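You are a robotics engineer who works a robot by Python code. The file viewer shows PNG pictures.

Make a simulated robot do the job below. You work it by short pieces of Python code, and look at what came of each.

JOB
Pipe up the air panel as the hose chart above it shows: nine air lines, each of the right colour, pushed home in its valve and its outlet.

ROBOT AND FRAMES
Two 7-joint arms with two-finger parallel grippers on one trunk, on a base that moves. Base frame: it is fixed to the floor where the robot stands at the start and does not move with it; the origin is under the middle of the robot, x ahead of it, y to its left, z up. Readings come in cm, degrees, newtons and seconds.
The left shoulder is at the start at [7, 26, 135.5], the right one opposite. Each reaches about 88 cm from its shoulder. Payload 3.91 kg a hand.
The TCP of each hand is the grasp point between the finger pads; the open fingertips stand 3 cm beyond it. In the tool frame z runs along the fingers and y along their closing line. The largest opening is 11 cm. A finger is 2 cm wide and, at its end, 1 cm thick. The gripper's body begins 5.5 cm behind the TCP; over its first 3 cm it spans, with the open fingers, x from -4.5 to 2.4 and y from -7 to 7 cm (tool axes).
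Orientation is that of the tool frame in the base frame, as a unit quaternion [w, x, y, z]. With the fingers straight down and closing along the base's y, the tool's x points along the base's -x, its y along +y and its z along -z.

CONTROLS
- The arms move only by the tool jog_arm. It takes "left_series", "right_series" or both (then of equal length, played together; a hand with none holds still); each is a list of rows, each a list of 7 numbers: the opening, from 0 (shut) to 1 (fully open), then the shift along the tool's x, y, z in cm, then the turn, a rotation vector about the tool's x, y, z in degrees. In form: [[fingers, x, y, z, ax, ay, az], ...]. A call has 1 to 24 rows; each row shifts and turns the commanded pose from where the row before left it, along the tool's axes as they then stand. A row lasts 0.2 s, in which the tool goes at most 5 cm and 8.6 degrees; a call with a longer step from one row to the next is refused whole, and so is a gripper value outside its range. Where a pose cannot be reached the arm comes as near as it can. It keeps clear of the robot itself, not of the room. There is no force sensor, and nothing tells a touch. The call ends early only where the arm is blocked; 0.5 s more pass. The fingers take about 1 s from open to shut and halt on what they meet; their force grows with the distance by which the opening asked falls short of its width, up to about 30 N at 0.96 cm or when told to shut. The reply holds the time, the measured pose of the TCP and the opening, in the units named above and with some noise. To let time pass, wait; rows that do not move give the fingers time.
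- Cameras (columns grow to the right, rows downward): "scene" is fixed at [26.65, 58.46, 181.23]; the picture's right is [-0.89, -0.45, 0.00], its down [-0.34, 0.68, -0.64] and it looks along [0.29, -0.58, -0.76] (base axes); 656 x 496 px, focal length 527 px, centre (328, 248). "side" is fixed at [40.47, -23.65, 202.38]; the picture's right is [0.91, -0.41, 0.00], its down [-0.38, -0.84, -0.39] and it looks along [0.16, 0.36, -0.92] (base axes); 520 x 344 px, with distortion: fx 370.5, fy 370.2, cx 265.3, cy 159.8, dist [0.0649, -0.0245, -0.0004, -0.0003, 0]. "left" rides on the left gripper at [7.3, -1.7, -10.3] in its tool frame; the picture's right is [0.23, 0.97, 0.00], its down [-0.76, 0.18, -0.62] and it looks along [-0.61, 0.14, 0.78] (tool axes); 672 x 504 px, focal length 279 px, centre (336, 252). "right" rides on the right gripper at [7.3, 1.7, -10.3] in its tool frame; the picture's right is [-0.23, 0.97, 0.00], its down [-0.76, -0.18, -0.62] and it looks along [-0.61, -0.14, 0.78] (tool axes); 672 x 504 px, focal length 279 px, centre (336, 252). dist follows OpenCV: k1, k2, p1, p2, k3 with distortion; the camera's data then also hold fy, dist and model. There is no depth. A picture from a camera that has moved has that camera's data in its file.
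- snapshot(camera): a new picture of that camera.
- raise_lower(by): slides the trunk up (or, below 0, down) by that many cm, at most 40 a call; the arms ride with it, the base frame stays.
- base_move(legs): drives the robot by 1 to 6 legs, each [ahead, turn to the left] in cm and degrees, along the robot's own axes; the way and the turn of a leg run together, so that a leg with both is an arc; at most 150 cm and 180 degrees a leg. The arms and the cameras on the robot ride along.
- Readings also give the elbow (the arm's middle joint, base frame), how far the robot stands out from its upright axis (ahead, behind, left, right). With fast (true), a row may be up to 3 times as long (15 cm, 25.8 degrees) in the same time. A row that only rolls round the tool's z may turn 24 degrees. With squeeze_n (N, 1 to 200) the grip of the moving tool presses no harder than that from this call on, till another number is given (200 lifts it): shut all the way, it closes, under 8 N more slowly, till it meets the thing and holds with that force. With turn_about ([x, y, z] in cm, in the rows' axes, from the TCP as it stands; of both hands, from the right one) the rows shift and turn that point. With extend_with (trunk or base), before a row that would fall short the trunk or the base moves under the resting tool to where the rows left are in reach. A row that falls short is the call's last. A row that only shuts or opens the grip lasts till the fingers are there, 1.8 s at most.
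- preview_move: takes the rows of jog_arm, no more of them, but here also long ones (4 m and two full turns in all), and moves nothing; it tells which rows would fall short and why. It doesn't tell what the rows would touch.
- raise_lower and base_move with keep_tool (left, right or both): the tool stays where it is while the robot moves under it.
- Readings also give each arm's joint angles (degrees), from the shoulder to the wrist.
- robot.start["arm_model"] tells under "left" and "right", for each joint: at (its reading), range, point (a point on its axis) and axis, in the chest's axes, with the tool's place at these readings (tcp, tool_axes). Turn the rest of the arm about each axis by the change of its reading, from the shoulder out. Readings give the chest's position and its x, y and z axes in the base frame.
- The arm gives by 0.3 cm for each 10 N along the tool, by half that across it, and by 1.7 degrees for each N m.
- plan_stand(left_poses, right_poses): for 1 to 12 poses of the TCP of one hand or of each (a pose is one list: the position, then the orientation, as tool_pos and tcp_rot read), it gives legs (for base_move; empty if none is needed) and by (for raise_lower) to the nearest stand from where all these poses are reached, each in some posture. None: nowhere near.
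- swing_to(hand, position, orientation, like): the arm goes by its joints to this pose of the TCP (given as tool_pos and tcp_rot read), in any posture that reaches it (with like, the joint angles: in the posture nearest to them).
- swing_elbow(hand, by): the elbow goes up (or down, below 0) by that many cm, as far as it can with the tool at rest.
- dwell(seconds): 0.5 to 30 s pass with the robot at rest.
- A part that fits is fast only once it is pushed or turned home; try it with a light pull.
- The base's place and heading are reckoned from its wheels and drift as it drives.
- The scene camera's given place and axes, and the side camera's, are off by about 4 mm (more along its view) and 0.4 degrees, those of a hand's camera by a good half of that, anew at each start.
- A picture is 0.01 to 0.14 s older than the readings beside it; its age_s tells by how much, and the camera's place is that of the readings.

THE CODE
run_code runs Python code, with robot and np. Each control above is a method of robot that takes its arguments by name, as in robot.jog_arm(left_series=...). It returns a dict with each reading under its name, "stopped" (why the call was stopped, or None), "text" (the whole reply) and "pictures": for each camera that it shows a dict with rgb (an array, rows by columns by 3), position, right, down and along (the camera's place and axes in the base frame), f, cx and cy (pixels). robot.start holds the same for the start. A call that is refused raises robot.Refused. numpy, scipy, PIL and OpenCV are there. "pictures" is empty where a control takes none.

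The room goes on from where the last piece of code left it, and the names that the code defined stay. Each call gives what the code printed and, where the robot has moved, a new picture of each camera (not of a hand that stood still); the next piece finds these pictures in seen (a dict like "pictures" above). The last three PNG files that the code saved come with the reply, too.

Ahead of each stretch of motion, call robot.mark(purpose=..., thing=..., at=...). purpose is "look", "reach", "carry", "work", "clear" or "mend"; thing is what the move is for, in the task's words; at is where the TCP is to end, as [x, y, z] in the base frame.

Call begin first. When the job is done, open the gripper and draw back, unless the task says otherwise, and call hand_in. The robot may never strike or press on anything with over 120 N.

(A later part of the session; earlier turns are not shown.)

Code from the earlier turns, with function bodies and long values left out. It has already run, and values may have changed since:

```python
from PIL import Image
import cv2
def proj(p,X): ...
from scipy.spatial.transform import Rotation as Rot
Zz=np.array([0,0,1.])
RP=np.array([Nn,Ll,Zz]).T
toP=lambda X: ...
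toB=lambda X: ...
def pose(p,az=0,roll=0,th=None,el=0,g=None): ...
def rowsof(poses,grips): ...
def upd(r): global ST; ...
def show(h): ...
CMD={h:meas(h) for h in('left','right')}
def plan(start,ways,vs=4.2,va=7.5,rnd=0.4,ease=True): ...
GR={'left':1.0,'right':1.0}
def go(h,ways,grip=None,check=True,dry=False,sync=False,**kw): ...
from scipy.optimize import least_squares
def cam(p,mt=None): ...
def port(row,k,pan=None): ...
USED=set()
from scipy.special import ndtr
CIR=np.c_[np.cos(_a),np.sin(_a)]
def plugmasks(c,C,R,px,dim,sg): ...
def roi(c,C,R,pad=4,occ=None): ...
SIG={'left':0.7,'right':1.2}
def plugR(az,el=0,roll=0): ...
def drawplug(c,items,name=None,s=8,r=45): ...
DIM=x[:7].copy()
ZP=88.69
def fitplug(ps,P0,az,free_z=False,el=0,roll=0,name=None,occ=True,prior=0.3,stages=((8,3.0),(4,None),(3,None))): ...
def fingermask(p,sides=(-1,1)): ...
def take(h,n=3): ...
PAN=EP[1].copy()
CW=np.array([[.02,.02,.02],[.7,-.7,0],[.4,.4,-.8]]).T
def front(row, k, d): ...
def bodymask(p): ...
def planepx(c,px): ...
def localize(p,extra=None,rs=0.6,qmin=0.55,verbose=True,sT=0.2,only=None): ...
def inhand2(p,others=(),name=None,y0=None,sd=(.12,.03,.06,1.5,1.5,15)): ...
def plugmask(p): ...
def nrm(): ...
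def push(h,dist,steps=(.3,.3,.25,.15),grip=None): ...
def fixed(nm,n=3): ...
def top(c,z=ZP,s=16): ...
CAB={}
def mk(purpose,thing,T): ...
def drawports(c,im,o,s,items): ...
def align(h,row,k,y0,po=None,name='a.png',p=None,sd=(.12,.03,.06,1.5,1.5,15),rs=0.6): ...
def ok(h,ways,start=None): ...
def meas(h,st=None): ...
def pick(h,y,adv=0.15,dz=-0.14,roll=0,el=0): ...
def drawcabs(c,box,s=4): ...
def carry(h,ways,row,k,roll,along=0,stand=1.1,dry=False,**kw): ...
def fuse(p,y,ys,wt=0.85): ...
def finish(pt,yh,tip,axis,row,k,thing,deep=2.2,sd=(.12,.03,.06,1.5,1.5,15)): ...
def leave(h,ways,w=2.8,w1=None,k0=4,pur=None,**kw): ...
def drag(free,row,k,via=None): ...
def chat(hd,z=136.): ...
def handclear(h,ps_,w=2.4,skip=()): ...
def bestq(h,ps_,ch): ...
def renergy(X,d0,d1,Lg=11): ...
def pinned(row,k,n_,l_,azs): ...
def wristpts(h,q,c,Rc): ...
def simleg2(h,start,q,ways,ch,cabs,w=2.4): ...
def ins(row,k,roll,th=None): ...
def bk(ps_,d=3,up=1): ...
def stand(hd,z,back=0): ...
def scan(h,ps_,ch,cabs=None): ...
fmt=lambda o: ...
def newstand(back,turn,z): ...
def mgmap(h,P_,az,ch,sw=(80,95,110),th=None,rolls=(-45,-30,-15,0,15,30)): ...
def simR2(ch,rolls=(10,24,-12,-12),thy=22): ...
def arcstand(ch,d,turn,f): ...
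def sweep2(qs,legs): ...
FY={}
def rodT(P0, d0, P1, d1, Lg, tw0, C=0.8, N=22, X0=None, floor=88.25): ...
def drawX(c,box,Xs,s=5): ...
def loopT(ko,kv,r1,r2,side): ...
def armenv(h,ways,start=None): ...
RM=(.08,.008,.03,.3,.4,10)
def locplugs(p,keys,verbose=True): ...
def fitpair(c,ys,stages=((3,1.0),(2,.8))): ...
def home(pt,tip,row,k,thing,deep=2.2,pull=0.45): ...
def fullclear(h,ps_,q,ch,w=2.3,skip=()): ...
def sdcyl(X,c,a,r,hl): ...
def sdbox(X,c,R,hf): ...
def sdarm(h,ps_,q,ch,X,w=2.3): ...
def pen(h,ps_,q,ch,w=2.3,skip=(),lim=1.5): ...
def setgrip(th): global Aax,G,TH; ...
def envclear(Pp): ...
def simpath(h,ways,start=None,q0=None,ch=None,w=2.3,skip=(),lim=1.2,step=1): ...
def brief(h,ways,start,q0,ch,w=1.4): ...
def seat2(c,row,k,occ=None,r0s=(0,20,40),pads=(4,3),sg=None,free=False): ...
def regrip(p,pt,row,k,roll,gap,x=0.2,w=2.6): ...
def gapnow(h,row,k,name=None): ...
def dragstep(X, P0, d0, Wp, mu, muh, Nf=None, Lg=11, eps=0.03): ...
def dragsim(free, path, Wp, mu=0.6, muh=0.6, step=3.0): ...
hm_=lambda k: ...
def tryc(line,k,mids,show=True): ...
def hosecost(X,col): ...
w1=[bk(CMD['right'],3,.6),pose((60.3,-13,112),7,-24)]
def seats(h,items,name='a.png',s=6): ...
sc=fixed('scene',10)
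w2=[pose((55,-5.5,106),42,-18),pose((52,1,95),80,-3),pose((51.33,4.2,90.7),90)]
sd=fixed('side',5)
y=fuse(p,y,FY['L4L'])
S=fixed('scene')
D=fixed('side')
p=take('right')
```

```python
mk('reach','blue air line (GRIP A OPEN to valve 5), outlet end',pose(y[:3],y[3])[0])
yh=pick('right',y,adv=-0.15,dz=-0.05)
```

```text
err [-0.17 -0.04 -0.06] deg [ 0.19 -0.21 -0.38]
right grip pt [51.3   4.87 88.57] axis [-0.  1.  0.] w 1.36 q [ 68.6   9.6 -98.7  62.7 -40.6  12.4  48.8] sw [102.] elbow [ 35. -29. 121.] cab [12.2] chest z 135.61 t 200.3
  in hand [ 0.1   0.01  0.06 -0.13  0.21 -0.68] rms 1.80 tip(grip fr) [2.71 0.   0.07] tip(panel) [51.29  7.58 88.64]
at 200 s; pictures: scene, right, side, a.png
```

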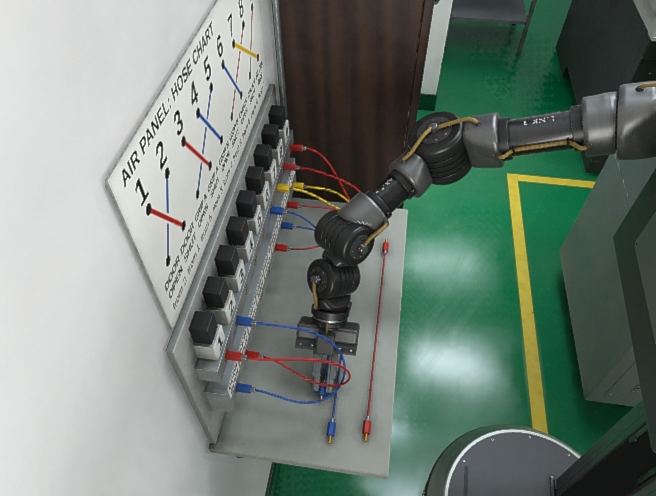

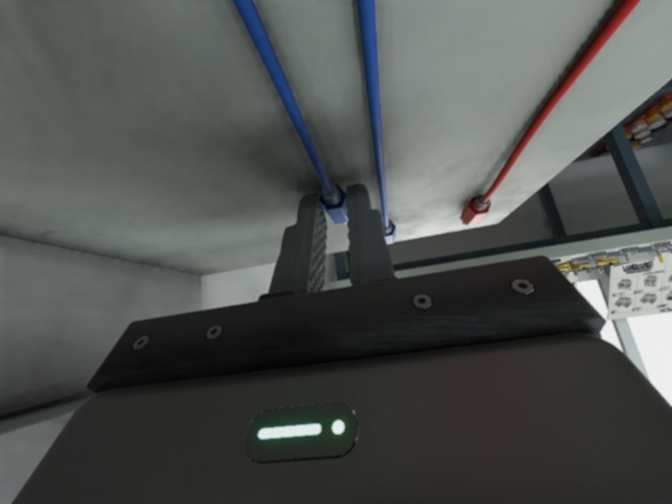

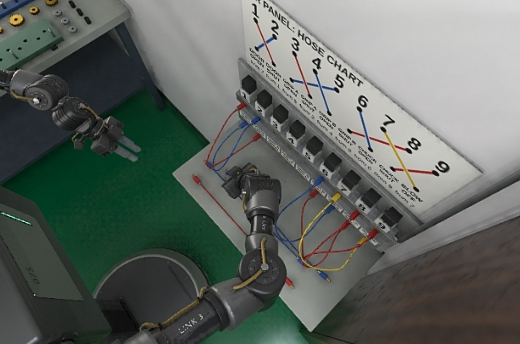

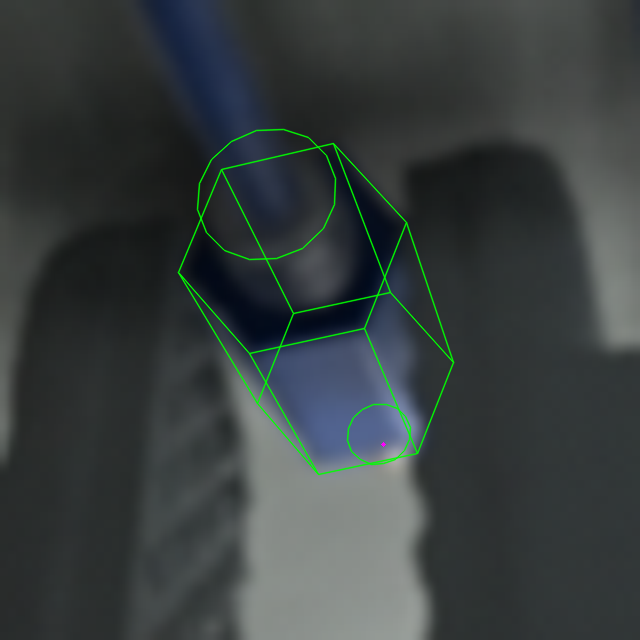

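```python
print(front('O',3,3.7))
for roll in (-15,-5):
    ways=[pose([51,1.5,90.8],80,-3),pose([52.5,-2,95],40,-18)]+[pose(front('O',3,3.8),PAN[3],roll),pose(front('O',3,-1.5),PAN[3],roll)]
    print('roll',roll);simpath('right',ways,w=1.4)
```

```text
[58.51 -1.12 98.99]
roll -15
   [51.2  3.6 89.4] mg 35(j2) sw 100 hand 5.0 arm 8.4 {}
   [51.1  1.7 90.7] mg 40(j2) sw 97 hand 6.3 arm 9.5 {}
   [51.3  0.9 91.5] mg 42(j5) sw 94 hand 7.0 arm 9.1 {}
   [51.5  0.3 92.2] mg 42(j5) sw 92 hand 7.5 arm 8.1 {}
   [51.8 -0.3 93. ] mg 42(j5) sw 90 hand 8.2 arm 7.2 {}
   [52.  -0.9 93.7] mg 42(j5) sw 88 hand 8.9 arm 6.6 {}
   [52.4 -1.3 94.4] mg 42(j5) sw 86 hand 9.6 arm 6.3 {}
   [53.  -1.6 95.1] mg 42(j5) sw 85 hand 9.8 arm 6.2 {}
   [53.8 -1.7 95.8] mg 41(j5) sw 83 hand 9.9 arm 6.3 {}
   [54.8 -1.7 96.6] mg 40(j5) sw 82 hand 10.0 arm 6.7 {}
   [55.9 -1.5 97.3] mg 37(j5) sw 81 hand 9.8 arm 7.5 {}
   [57.  -1.3 98. ] mg 34(j5) sw 80 hand 9.5 arm 8.7 {}
   [58.1 -1.2 98.7] mg 30(j5) sw 80 hand 9.0 arm 10.2 {'L1hou': 0.8}
   [61.9 -1.1 99. ] mg 33(j5) sw 80 hand 5.5 arm 11.1 {'L1hou': 0.9}
   [63.7 -1.1 99. ] mg 34(j2) sw 81 hand 3.7 arm 9.2 {}
roll -5
   [51.2  3.6 89.4] mg 35(j2) sw 100 hand 5.0 arm 8.4 {}
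   [51.1  1.7 90.8] mg 40(j2) sw 97 hand 6.3 arm 9.5 {}
   [51.3  0.9 91.6] mg 42(j5) sw 94 hand 7.0 arm 9.0 {}
   [51.5  0.3 92.3] mg 42(j5) sw 92 hand 7.6 arm 8.0 {}
   [51.8 -0.3 93. ] mg 42(j5) sw 90 hand 8.2 arm 7.2 {}
   [52.1 -0.9 93.7] mg 42(j5) sw 88 hand 9.0 arm 6.6 {}
   [52.5 -1.4 94.4] mg 42(j5) sw 86 hand 9.6 arm 6.3 {}
   [53.1 -1.6 95.2] mg 41(j5) sw 85 hand 9.9 arm 6.3 {}
   [54.  -1.7 95.9] mg 39(j5) sw 84 hand 10.0 arm 6.6 {}
   [54.9 -1.6 96.6] mg 36(j5) sw 83 hand 10.0 arm 7.4 {}
   [56.  -1.5 97.3] mg 32(j5) sw 83 hand 10.0 arm 8.8 {}
   [57.  -1.3 98. ] mg 26(j5) sw 83 hand 9.6 arm 10.7 {'L1hou': 0.9}
   [58.1 -1.2 98.7] mg 19(j5) sw 83 hand 9.1 arm 13.3 {'L1hou': -0.2}
   [61.9 -1.1 99. ] mg 23(j5) sw 85 hand 5.5 arm 11.1 {'L1hou': -0.3}
   [63.7 -1.1 99. ] mg 27(j5) sw 86 hand 3.7 arm 9.3 {'L1hou': 0.1, 'L1cam': 0.6}
at 200 s; pictures: none, as the robot has not moved
```

```python
thing='blue air line to outlet GRIP A OPEN'
mk('carry',thing,pose(front('O',3,1.1),PAN[3],-17)[0])
r=carry('right',[pose([51,1.5,90.8],80,-3),pose([52.5,-2,95],40,-18)],'O',3,-17)
yh=np.array([yh[0],0,yh[2],0,.7,-2])
if r: pt,y2,tip,axis=align('right','O',3,yh,sd=RM)
```

```text
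err [ 0.07 -0.12 -0.13]
right grip pt [61.17 -1.21 98.85] axis [ 1.    0.02 -0.  ] w 1.36 q [ 65.2  14.6 -76.4  83.2 -49.9 -45.6 132. ] sw [80.] elbow [ 34. -32. 121.] cab [9.4] chest z 135.68 t 204.1
  in hand [ 0.09 -0.    0.05  0.53  0.41 -4.33] rms 2.33 tip(grip fr) [2.69 0.02 0.07] tip(panel) [63.82 -1.24 99.05]
  target port [-0.02  0.03] q0.97 v0.14
  right ['O4', 'O5', 'O3'] dT [-0.08 -0.06  0.12] sd [0.04 0.02 0.02] dR [-0.09 -0.03  0.03] px 0.13
  tip - port [-1.02 -0.17  0.05] axis [57.28  1.29  0.44]
at 204 s; pictures: scene, right, side, a.png
```

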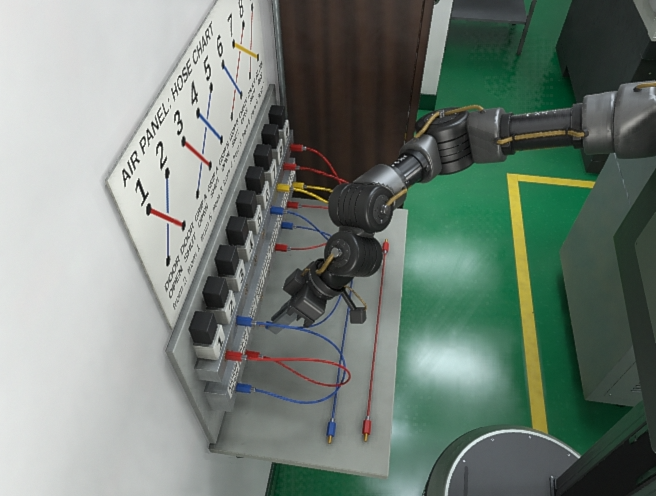

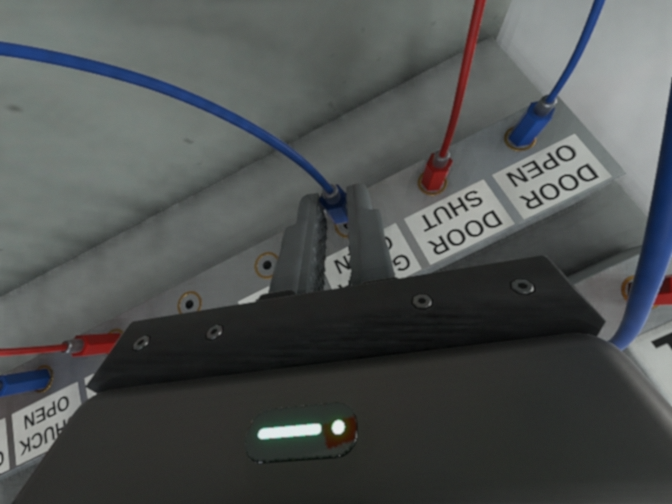

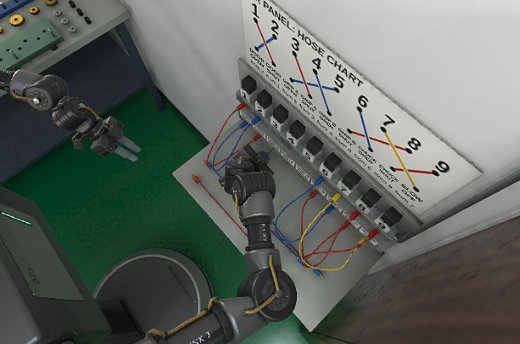

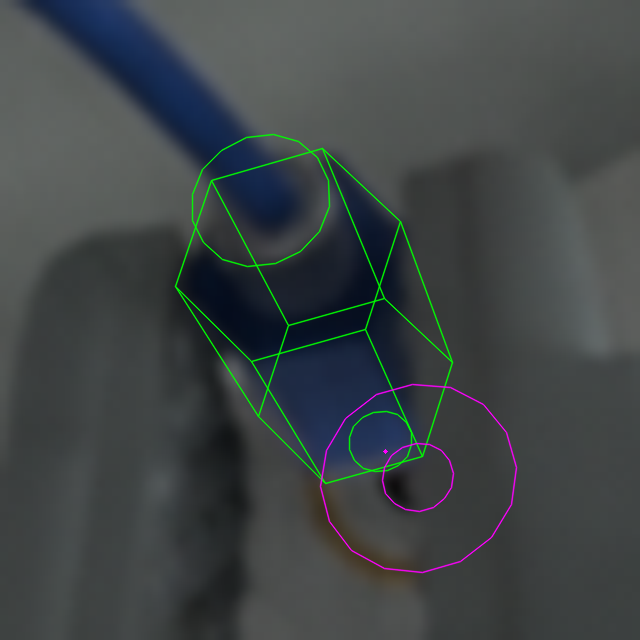

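```python
c=cam(pt);ims=[]
p=take('right',8);pt_=dict(p,T=pt['T'],R=pt['R']);c=cam(pt_)
for row,k in (('O',1),('O',2),('O',6),('O',7)):
    try:
        g,cs,m=seat2(c,row,k,bodymask(p));print('  %s%d gap %.2f cost %.1f'%(row,k,g,cs))
    except Exception as e: print(e)
    u=proj(c,toB(port(row,k))).round().astype(int);x0=max(0,u[0]-50);y0=max(0,u[1]-50)
    im=cv2.resize(p['rgb'][y0:y0+80,x0:x0+90].astype(np.float32),None,fx=6,fy=6,interpolation=cv2.INTER_CUBIC)
    ims.append((np.clip(im/255,0,1)**.65*255).astype(np.uint8))
Image.fromarray(np.vstack([np.hstack(ims[:2]),np.hstack(ims[2:])])).save('c.png')
```

```text
O1 gap 0.15 cost 5.5
  O2 gap 0.12 cost 8.1
  O6 gap 0.03 cost 3.9
  O7 gap 0.12 cost 3.1
at 204 s; pictures: c.png
```

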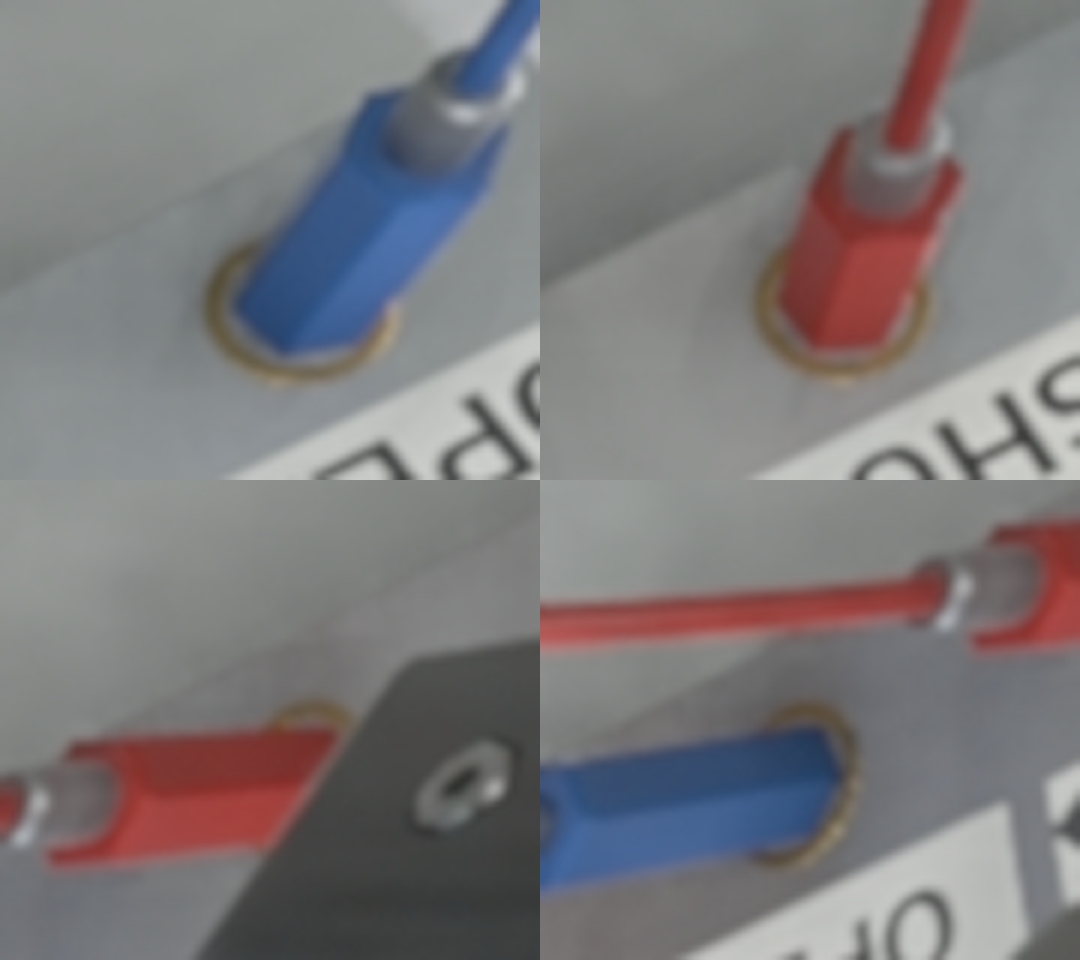

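```python
def seat3(c,row,k,occ=None,r0s=(0,20,40),lim=1.5,draw=False):
    n=nrm();yw=np.radians(PAN[3]);ax=toB([-np.sin(yw),np.cos(yw),0]);P0=toB(port(row,k));sg=SIG.get(c.get('h'),.8);ctr=np.array([(5-k)*PAN[4],port(row,k)[2]]);best=None
    mk_=lambda y:(P0+y[2]*ax+y[3]*Zz-n*(DIM[0]/2+y[0]),plugR(PAN[3],0,y[1]))
    g,_,m0=seat2(c,row,k,occ,r0s=r0s);r0=Rot.from_matrix(plugR(PAN[3],0,0).T@m0[1]).as_rotvec(degrees=True)[0]
    y=np.array([g,r0,0,0.])
    if np.abs(mk_(y)[1]-m0[1]).max()>.02: y[1]=-r0
    for it in range(2):
        m=np.zeros(c['rgb'].shape[:2],np.uint8);Pc=P0+y[2]*ax+y[3]*Zz
        cv2.fillConvexPoly(m,cv2.convexHull(proj(c,Pc+np.outer(CIR[:,0]*1.2,ax)+np.outer(CIR[:,1]*1.2,Zz)).round().astype(np.int32)),1)
        px0,_=roi(c,*mk_(y),3,None);m[px0[:,1].astype(int),px0[:,0].astype(int)]=1
        if occ is not None: m[occ>0]=0
        v,u=np.nonzero(m);px=np.c_[u,v].astype(float);val=c['rgb'][v,u].astype(float)@CW
        X=planepx(c,px)-ctr;Ju=planepx(c,px+[1,0])-ctr-X;Jv=planepx(c,px+[0,1])-ctr-X
        def f(y):
            M=plugmasks(c,*mk_(y),px,DIM,sg);Y=X-y[2:4];r=np.hypot(*Y.T)+1e-6;gg=np.hypot((Y*Ju).sum(1),(Y*Jv).sum(1))/r*sg+1e-6
            rg=ndtr((.9-r)/gg)-ndtr((.76-r)/gg);bg=M[:,-1];M=np.c_[M[:,:-1],bg*(1-rg),bg*rg,bg[:,None]*(px-px.mean(0))/20]
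            A=M.T@M+1e-2*np.eye(M.shape[1]);D=np.zeros((7,M.shape[1]));D[:,:7]=np.eye(7)-1/7;A+=D.T@D
            return np.r_[(val-M@np.linalg.solve(A,M.T@val)).ravel(),y[2:4]/.3*10]
        s=least_squares(f,y,loss='soft_l1',f_scale=5,x_scale=[1,40,1,1],max_nfev=25);y=s.x
    return y,s.cost/len(s.fun),mk_(y)
for row,k in (('O',1),('O',2),('O',6),('O',7)):
    y_,cs,m=seat3(c,row,k,bodymask(p));print(row,k,y_,cs)
```

```text
O 1 [ 0.19 24.15 -0.02  0.02] 3.3718488234057626
O 2 [ 0.13 27.8   0.03  0.02] 3.0507805856090116
O 6 [-0.14 18.71 -0.21 -0.05] 2.774696207495178
O 7 [ 0.12 17.61  0.    0.01] 1.8065734198905397
at 204 s; pictures: none, as the robot has not moved
```

```python
p3,tip=finish(pt,yh,tip,axis,'O',3,thing,deep=2.55,sd=RM)
```

```text
err [-0.12  0.19 -0.  ] deg [0.01 0.27 0.06]
right grip pt [61.82 -0.83 98.81] axis [ 1.    0.01 -0.01] w 1.36 q [ 65.5  13.2 -76.1  80.6 -50.2 -45.1 131.8] sw [80.] elbow [ 34. -31. 121.] cab [10.2] chest z 135.68 t 204.8
  in hand [ 0.08 -0.    0.06  0.57  0.63 -3.71] rms 2.43 tip(grip fr) [2.69 0.02 0.09] tip(panel) [64.43 -0.89 98.97]
  target port [-0.    0.02] q0.96 v0.19
  right ['O4', 'O5', 'O3'] dT [-0.08 -0.07  0.1 ] sd [0.04 0.02 0.02] dR [-0.08 -0.03  0.01] px 0.09
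  tip - port [-0.39  0.17 -0.03] axis [57.29  0.82  0.08]
err [ 0.09 -0.13  0.14] deg [ 0.   -0.05  0.17]
right grip pt [62.13 -1.12 98.99] axis [ 1.    0.01 -0.01] w 1.36 q [ 65.7  13.4 -76.   80.2 -50.  -44.6 131.3] sw [80.] elbow [ 34. -31. 121.] cab [10.] chest z 135.68 t 205.7
  in hand [ 0.08 -0.    0.05  0.55  0.51 -4.28] rms 2.28 tip(grip fr) [2.69 0.02 0.08] tip(panel) [64.74 -1.16 99.04]
  right ['O4', 'O5'] dT [-0.08 -0.06  0.01] sd [0.07 0.03 0.04] dR [-0.01 -0.   -0.01] px 0.02
  tip - port [-0.08 -0.1   0.05] axis [57.29  0.81 -0.05]
err [-1.37 -0.01 -0.06] deg [-0.28  0.95  0.37]
right grip pt [63.34 -1.02 98.85] axis [ 1.    0.01 -0.03] w 1.36 q [ 67.4  11.6 -76.9  74.1 -49.2 -40.2 129.1] sw [82.] elbow [ 35. -30. 122.] cab [11.] chest z 135.51 t 206.8
  ports ['O4', 'O5'] tip - port (as gripped) [1.27 0.01 0.02]
err [ 0.46  0.08 -0.01] deg [-0.12 -0.32 -0.19]
right grip pt [63.41 -0.96 98.95] axis [ 1.    0.   -0.01] w 1.36 q [ 66.5  12.8 -76.8  77.8 -48.3 -43.2 130.1] sw [81.] elbow [ 34. -31. 121.] cab [10.3] chest z 135.44 t 207.4
  ports ['O4', 'O5'] tip - port (as gripped) [1.24 0.   0.03]
  under the pull the hand moved -0.09 (camera) 0.01 (reading) HELD
  in hand [ 0.13  0.01  0.03  1.08  1.78 -2.07] rms 2.35 tip(grip fr) [2.73 0.06 0.11] tip(panel) [66.1  -1.03 99.06]
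at 207 s; pictures: scene, right, side, b.png, a.png
```

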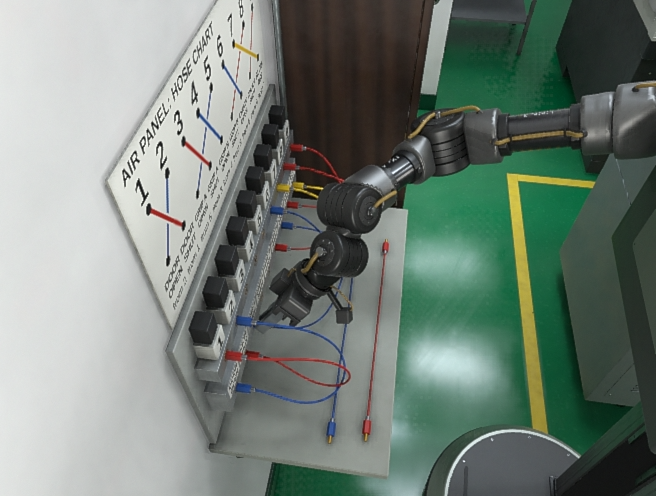

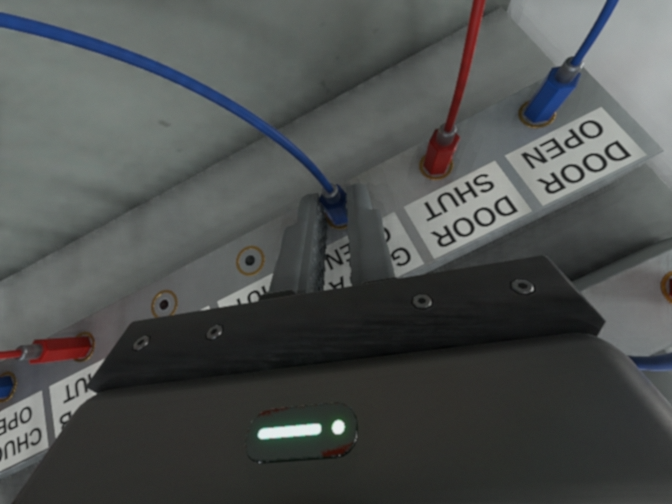

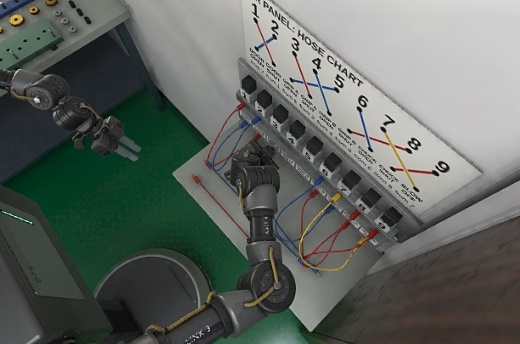

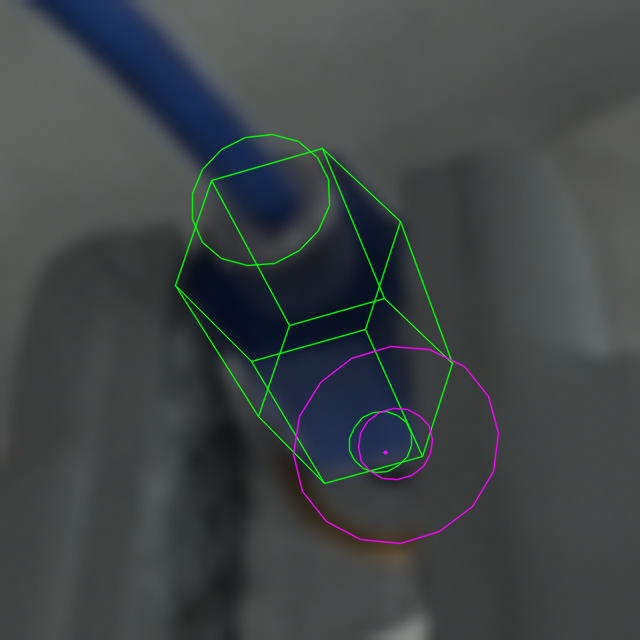

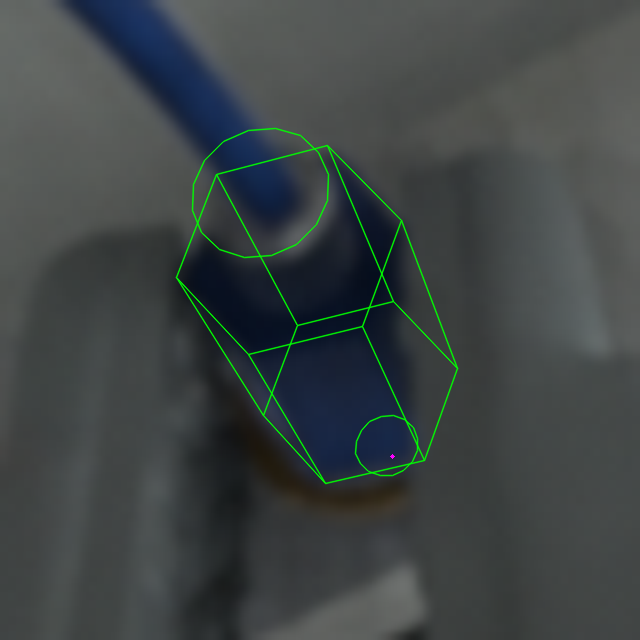

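```python
p=take('right',10);pt=localize(p,plugmask(p),verbose=True);c=cam(pt)
fm=fingermask(dict(p,w=p['w']+.02),sides=(1,))
print('O3 seat2',seat2(c,'O',3,fm)[:2]);print('O3 seat3',seat3(c,'O',3,fm)[:2])
ims=[]
for row,k in (('O',1),('O',2),('O',6),('O',3)):
    if k!=3: print(row,k,seat2(c,row,k,bodymask(p))[:2],seat3(c,row,k,bodymask(p))[:2])
    u=proj(c,toB(port(row,k))).round().astype(int);x0=max(0,u[0]-(40 if k!=6 else 60));y0=max(0,u[1]-50)
    im=cv2.resize(p['rgb'][y0:y0+80,x0:x0+90].astype(np.float32),None,fx=6,fy=6,interpolation=cv2.INTER_CUBIC)
    ims.append((np.clip(im/255,0,1)**.65*255).astype(np.uint8))
Image.fromarray(np.vstack([np.hstack(ims[:2]),np.hstack(ims[2:])])).save('c.png')
```

```text
O4 [0.12 0.01] q0.97 v1.00;  O5 [0.14 0.01] q0.93 v0.67;
  right dT [-0.05 -0.11  0.01] sd [0.07 0.03 0.03] dR [ 0.01  0.   -0.01] px 0.02
O3 seat2 (np.float64(0.19005970345651965), np.float64(2.730693084931936))
O3 seat3 (array([ 0.25, 13.39,  0.  ,  0.04]), np.float64(1.9182180620565055))
O 1 (np.float64(0.14189904065899855), np.float64(5.353268815784651)) (array([ 0.17, 23.53, -0.03,  0.  ]), np.float64(3.4680140639671646))
O 2 (np.float64(0.10603388019653914), np.float64(6.809161542671737)) (array([ 0.13, 26.52,  0.01,  0.01]), np.float64(2.799898062636213))
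O 6 (np.float64(0.012718297971502942), np.float64(5.51160425223187)) (array([ 0.02, 18.99, -0.  ,  0.03]), np.float64(3.2357270846597963))
at 207 s; pictures: c.png
```

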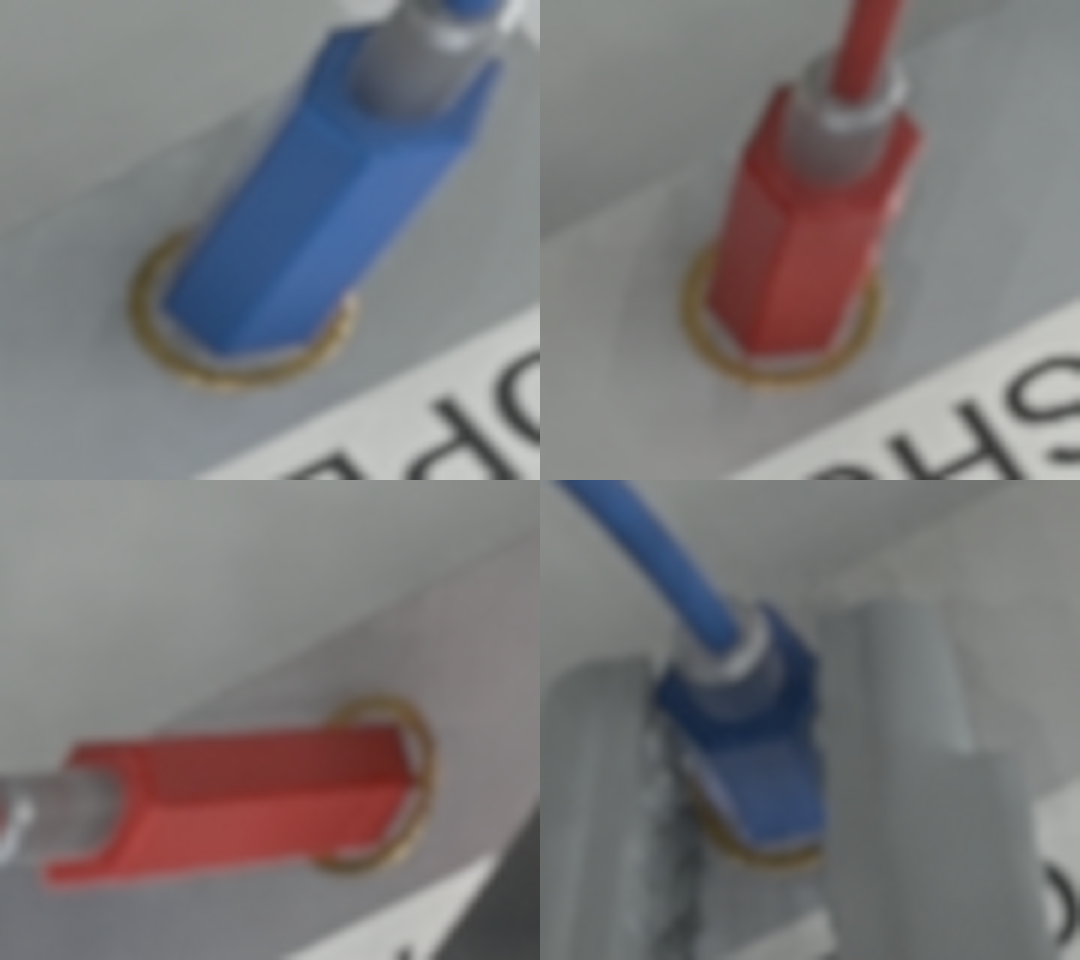

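```python
pA=p;ptA=pt
mk('work',thing,meas('right')[0])
push('right',2.15,steps=(.4,.3,.2,.1))
p=take('right',6);pt=localize(p,plugmask(p),verbose=True);c=cam(pt)
print('as gripped',toP(pt['T']+pt['R']@tip)-port('O',3),'before',toP(ptA['T']+ptA['R']@tip)-port('O',3))
yy,tp,ax_=inhand2(pt,y0=yh,sd=RM)
fm=fingermask(dict(p,w=p['w']+.02),sides=(1,))
print('O3 seat2',seat2(c,'O',3,fm)[:2]);print('O3 seat3',seat3(c,'O',3,fm)[:2])
ims=[]
for pp in (pA,p):
    im=cv2.resize(pp['rgb'][170:250,290:380].astype(np.float32),None,fx=8,fy=8,interpolation=cv2.INTER_CUBIC);ims.append((np.clip(im/255,0,1)**.6*255).astype(np.uint8))
Image.fromarray(np.hstack(ims)).save('c.png');pB=p;ptB=pt
```

```text
err [-1.71 -0.06  0.13] deg [-0.5   1.47  0.58]
right grip pt [63.31 -1.07 99.03] axis [ 1.    0.02 -0.04] w 1.36 q [ 67.1  11.3 -76.   73.4 -50.  -40.  128.4] sw [82.] elbow [ 35. -30. 121.] cab [11.1] chest z 135.58 t 208.6
  O4 [-0. -0.] q0.89 v1.00;  O5 [-0.08 -0.03] q0.93 v0.71;
  right dT [ 0.16 -0.06 -0.07] sd [0.07 0.03 0.04] dR [-0.06 -0.02  0.06] px 0.1
as gripped [ 1.34 -0.03 -0.06] before [1.24 0.   0.03]
  in hand [ 0.05 -0.    0.03  0.15  0.92 -2.83] rms 2.26 tip(grip fr) [2.66 0.01 0.08] tip(panel) [66.13 -1.1  98.93]
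O3 seat2 (np.float64(0.01686429293085781), np.float64(3.6948396557792935))
O3 seat3 (array([ 0.03, 13.44, -0.07, -0.01]), np.float64(1.5399747015510563))
at 209 s; pictures: scene, left, side, c.png
```

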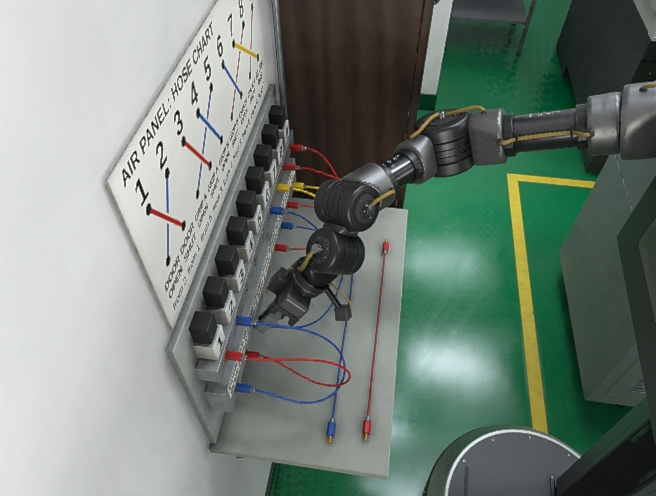

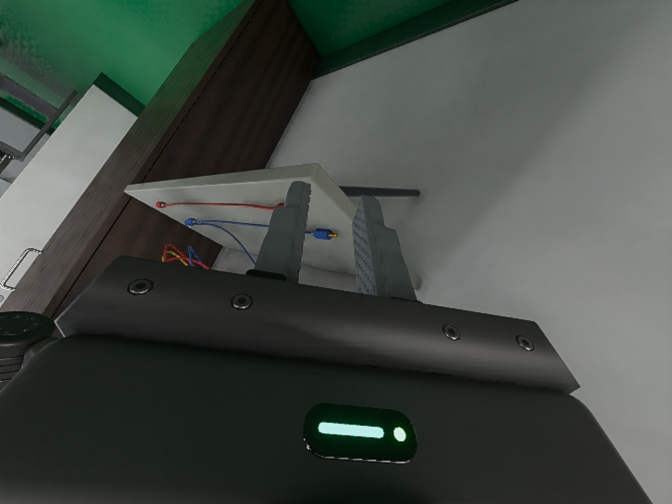

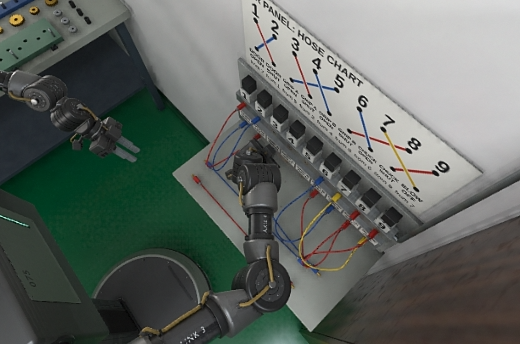

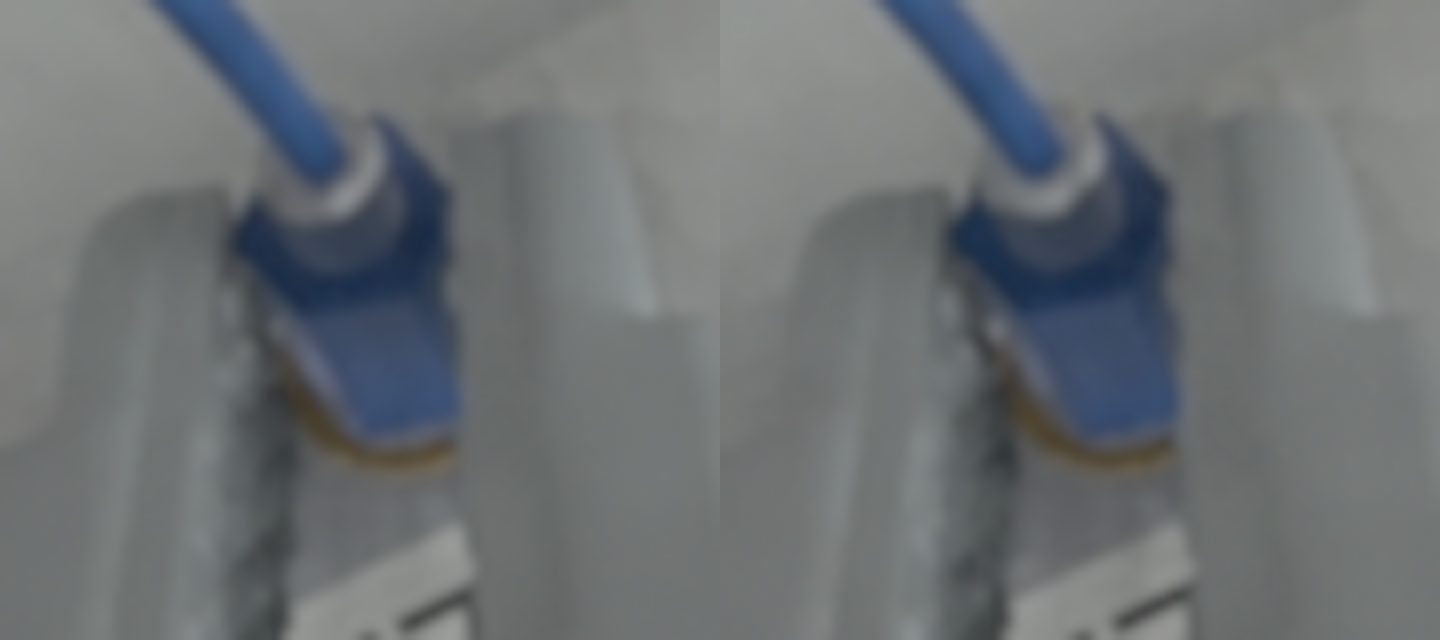

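```python
for mids in ([(45.5,9.5,90.5,90),(31,13,94,82),(40,-4,99,35)],[(45.5,7.5,90.5,90),(31,13,94,82),(40,-4,99,35)],[(45.5,7.5,90.5,90),(33,11,94,80),(40,-4,99,35)]):
    res,hist=tryc('L5',5,mids)
S=fixed('scene');D=fixed('side')
Image.fromarray(np.vstack([top(S),top(D)]).astype(np.uint8)).save('a.png')
```

```text
L5 O5 [(45.5, 9.5, 90.5, 90), (31, 13, 94, 82), (40, -4, 99, 35)] 
   -> [ 47.8 -25.2 -38.2  88.7] min n on the way 28.3, min z 87.2 [[62, -13, 99], [57, -12, 98], [52, -10, 96], [48, -9, 93], [44, -10, 90], [41, -14, 89], [42, -19, 88], [45, -23, 89]]
L5 O5 [(45.5, 7.5, 90.5, 90), (31, 13, 94, 82), (40, -4, 99, 35)] 
   -> [ 47.3 -25.3 -41.   88.7] min n on the way 28.4, min z 87.3 [[62, -13, 99], [57, -12, 98], [52, -10, 96], [48, -9, 93], [44, -10, 90], [41, -14, 89], [41, -19, 88], [44, -23, 89]]
L5 O5 [(45.5, 7.5, 90.5, 90), (33, 11, 94, 80), (40, -4, 99, 35)] 
   -> [ 48.4 -27.8 -38.8  88.7] min n on the way 29.5, min z 87.8 [[62, -13, 99], [57, -13, 98], [52, -11, 96], [48, -11, 93], [44, -12, 90], [41, -16, 89], [42, -21, 88], [45, -25, 89]]
at 209 s; pictures: a.png
```

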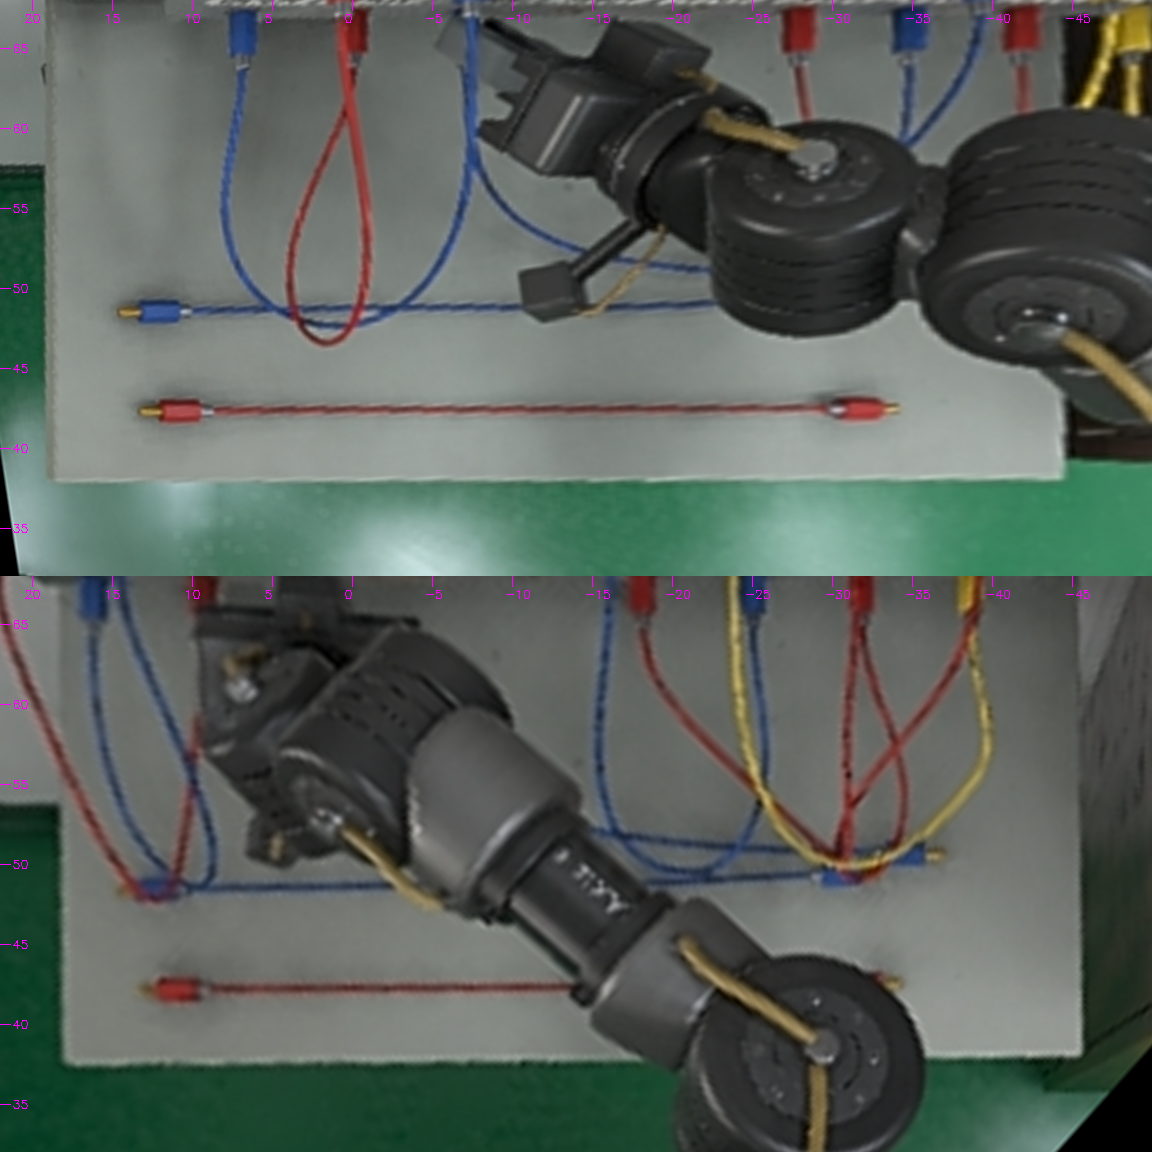

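```python
res,hist=tryc('L4',3,[(51,1.5,90.8,80),(52.5,-2,95,40)])
CAB['L4']=hist[-1][:23]
Image.fromarray(np.hstack([drawX(S,(230,200,400,440),[hist[-1]],s=4),cv2.resize(drawX(D,(180,120,350,300),[hist[-1]],s=5),None,fx=960/900,fy=960/900)])).save('a.png')
T,R=meas('right');start=(T,R)
ways=[bk((T,R),3,1),pose([55,-2,100],20,-18),pose([49.5,-.5,96],65,-10),pose([48.5,4,90.8],88,0),pose([48.45,10.6,90.3],90,0)]
simpath('right',ways,w=2.4,skip=[('O',3)]);
```

```text
L4 O3 [(51, 1.5, 90.8, 80), (52.5, -2, 95, 40)] 
   -> [ 50.8 -35.3 -91.9  88.7] min n on the way 46.8, min z 88.2 [[62, -1, 99], [57, -3, 97], [54, -7, 95], [53, -11, 92], [52, -16, 90], [52, -21, 89], [51, -26, 89], [51, -32, 89]]
   [ 62.3  -1.5 100.9] mg 28(j5) sw 81 hand 4.6 arm 10.4 {}
   [ 59.8  -1.8 101.7] mg 27(j5) sw 80 hand 6.8 arm 9.5 {}
   [ 57.4  -1.9 100.8] mg 30(j5) sw 80 hand 8.7 arm 7.8 {}
   [ 55.4  -1.9 100. ] mg 33(j5) sw 80 hand 10.0 arm 6.8 {}
   [54.1 -1.8 99.4] mg 35(j5) sw 81 hand 10.4 arm 6.5 {}
   [53.3 -1.5 98.7] mg 36(j5) sw 82 hand 10.3 arm 6.4 {}
   [52.4 -1.3 98.1] mg 37(j5) sw 83 hand 10.3 arm 6.3 {}
   [51.6 -1.1 97.5] mg 36(j5) sw 85 hand 10.4 arm 6.3 {}
   [50.7 -0.8 96.9] mg 36(j5) sw 86 hand 10.5 arm 6.3 {}
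   [50.  -0.4 96.1] mg 36(j5) sw 88 hand 10.6 arm 6.6 {}
   [49.4  0.3 95.1] mg 36(j5) sw 89 hand 10.6 arm 7.3 {}
   [49.1  1.5 93.7] mg 37(j5) sw 91 hand 9.2 arm 8.5 {}
   [48.8  2.7 92.3] mg 38(j5) sw 93 hand 7.8 arm 10.1 {}
   [48.5  4.9 90.9] mg 36(j2) sw 94 hand 6.5 arm 11.0 {'L1hou': 0.5}
   [48.5  8.8 90.4] mg 30(j2) sw 94 hand 6.1 arm 10.7 {'L1fla': -0.5, 'L1hou': -0.7, 'L1fin': 0.8, 'L0hou': 1.0}
   [48.4 10.6 90.3] mg 27(j2) sw 95 hand 5.9 arm 10.5 {'L1fla': -1.6, 'L1hou': -2.1, 'L1fin': 0.1, 'L0hou': -0.1, 'L0fin': 0.5}
at 209 s; pictures: a.png
```

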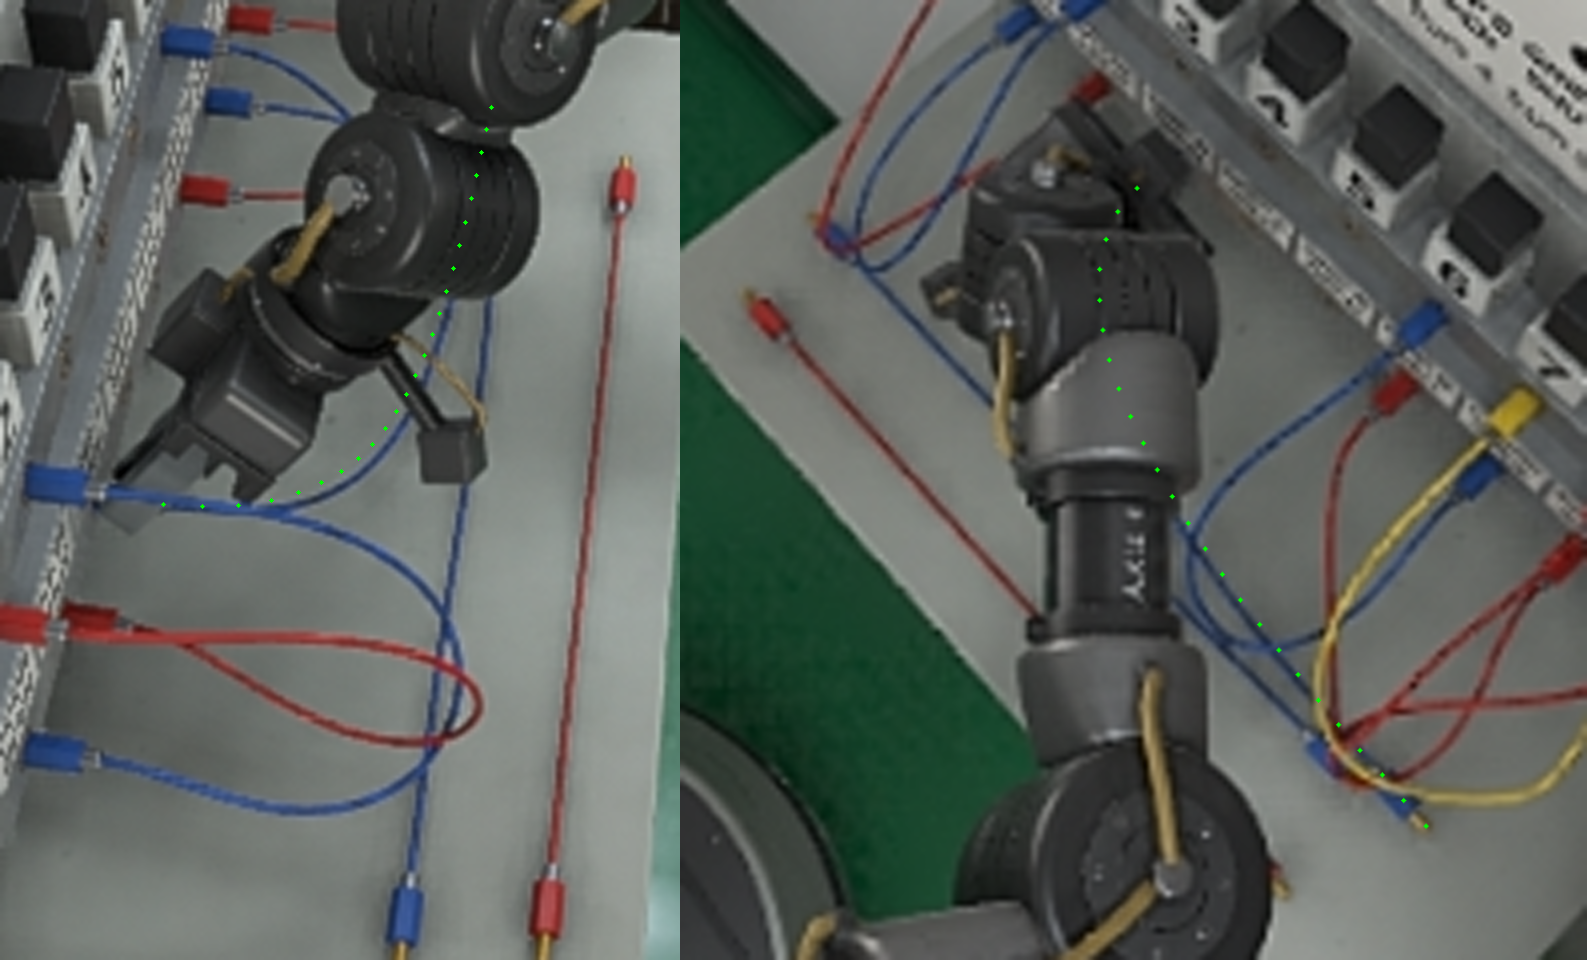

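```python
thing='blue air line (GRIP B OPEN to valve 4), outlet end'
T,R=meas('right');neutral=(T,R@Rot.from_rotvec(R.T@(-RP@np.radians([-.3,.9,.35]))).as_matrix())
pre=pose([48.45,10.6,90.3],90,0)
mk('clear','blue air line in outlet GRIP A OPEN',bk((T,R),3,1)[0])
ps,_=plan(neutral,[bk(neutral,3,1),pose([55,-2,100],20,-18),pose([49.5,-.5,96],65,-10),pose([48.5,4,90.8],88,0),pre],vs=3.8)
w=2.4/11
rows=rowsof([CMD['right'],neutral],[0.])+[[w,0,0,0,0,0,0]]+rowsof([neutral]+ps,[w]*len(ps))
print(len(rows))
mk('reach',thing,pre[0])
r=upd(robot.jog_arm(right_series=rows));CMD['right']=ps[-1];GR['right']=w;print(r['stopped'],toP(meas('right')[0]-ps[-1][0]));show('right')
p=take('right');y=fitplug([p],FY['L5L'][:3],90,name='a.png')
```

```text
18
None [ 0.   -0.04 -0.02]
right grip pt [48.45 10.55 90.28] axis [-0.  1. -0.] w 2.36 q [ 66.6   5.8 -92.6  67.5 -45.1   3.1  52.4] sw [94.] elbow [ 35. -26. 120.] cab [14.7] chest z 135.56 t 212.8
plug [48.52 11.92 88.69 91.42  0.    0.  ] rms 1.89
at 213 s; pictures: scene, right, left, side, a.png
```

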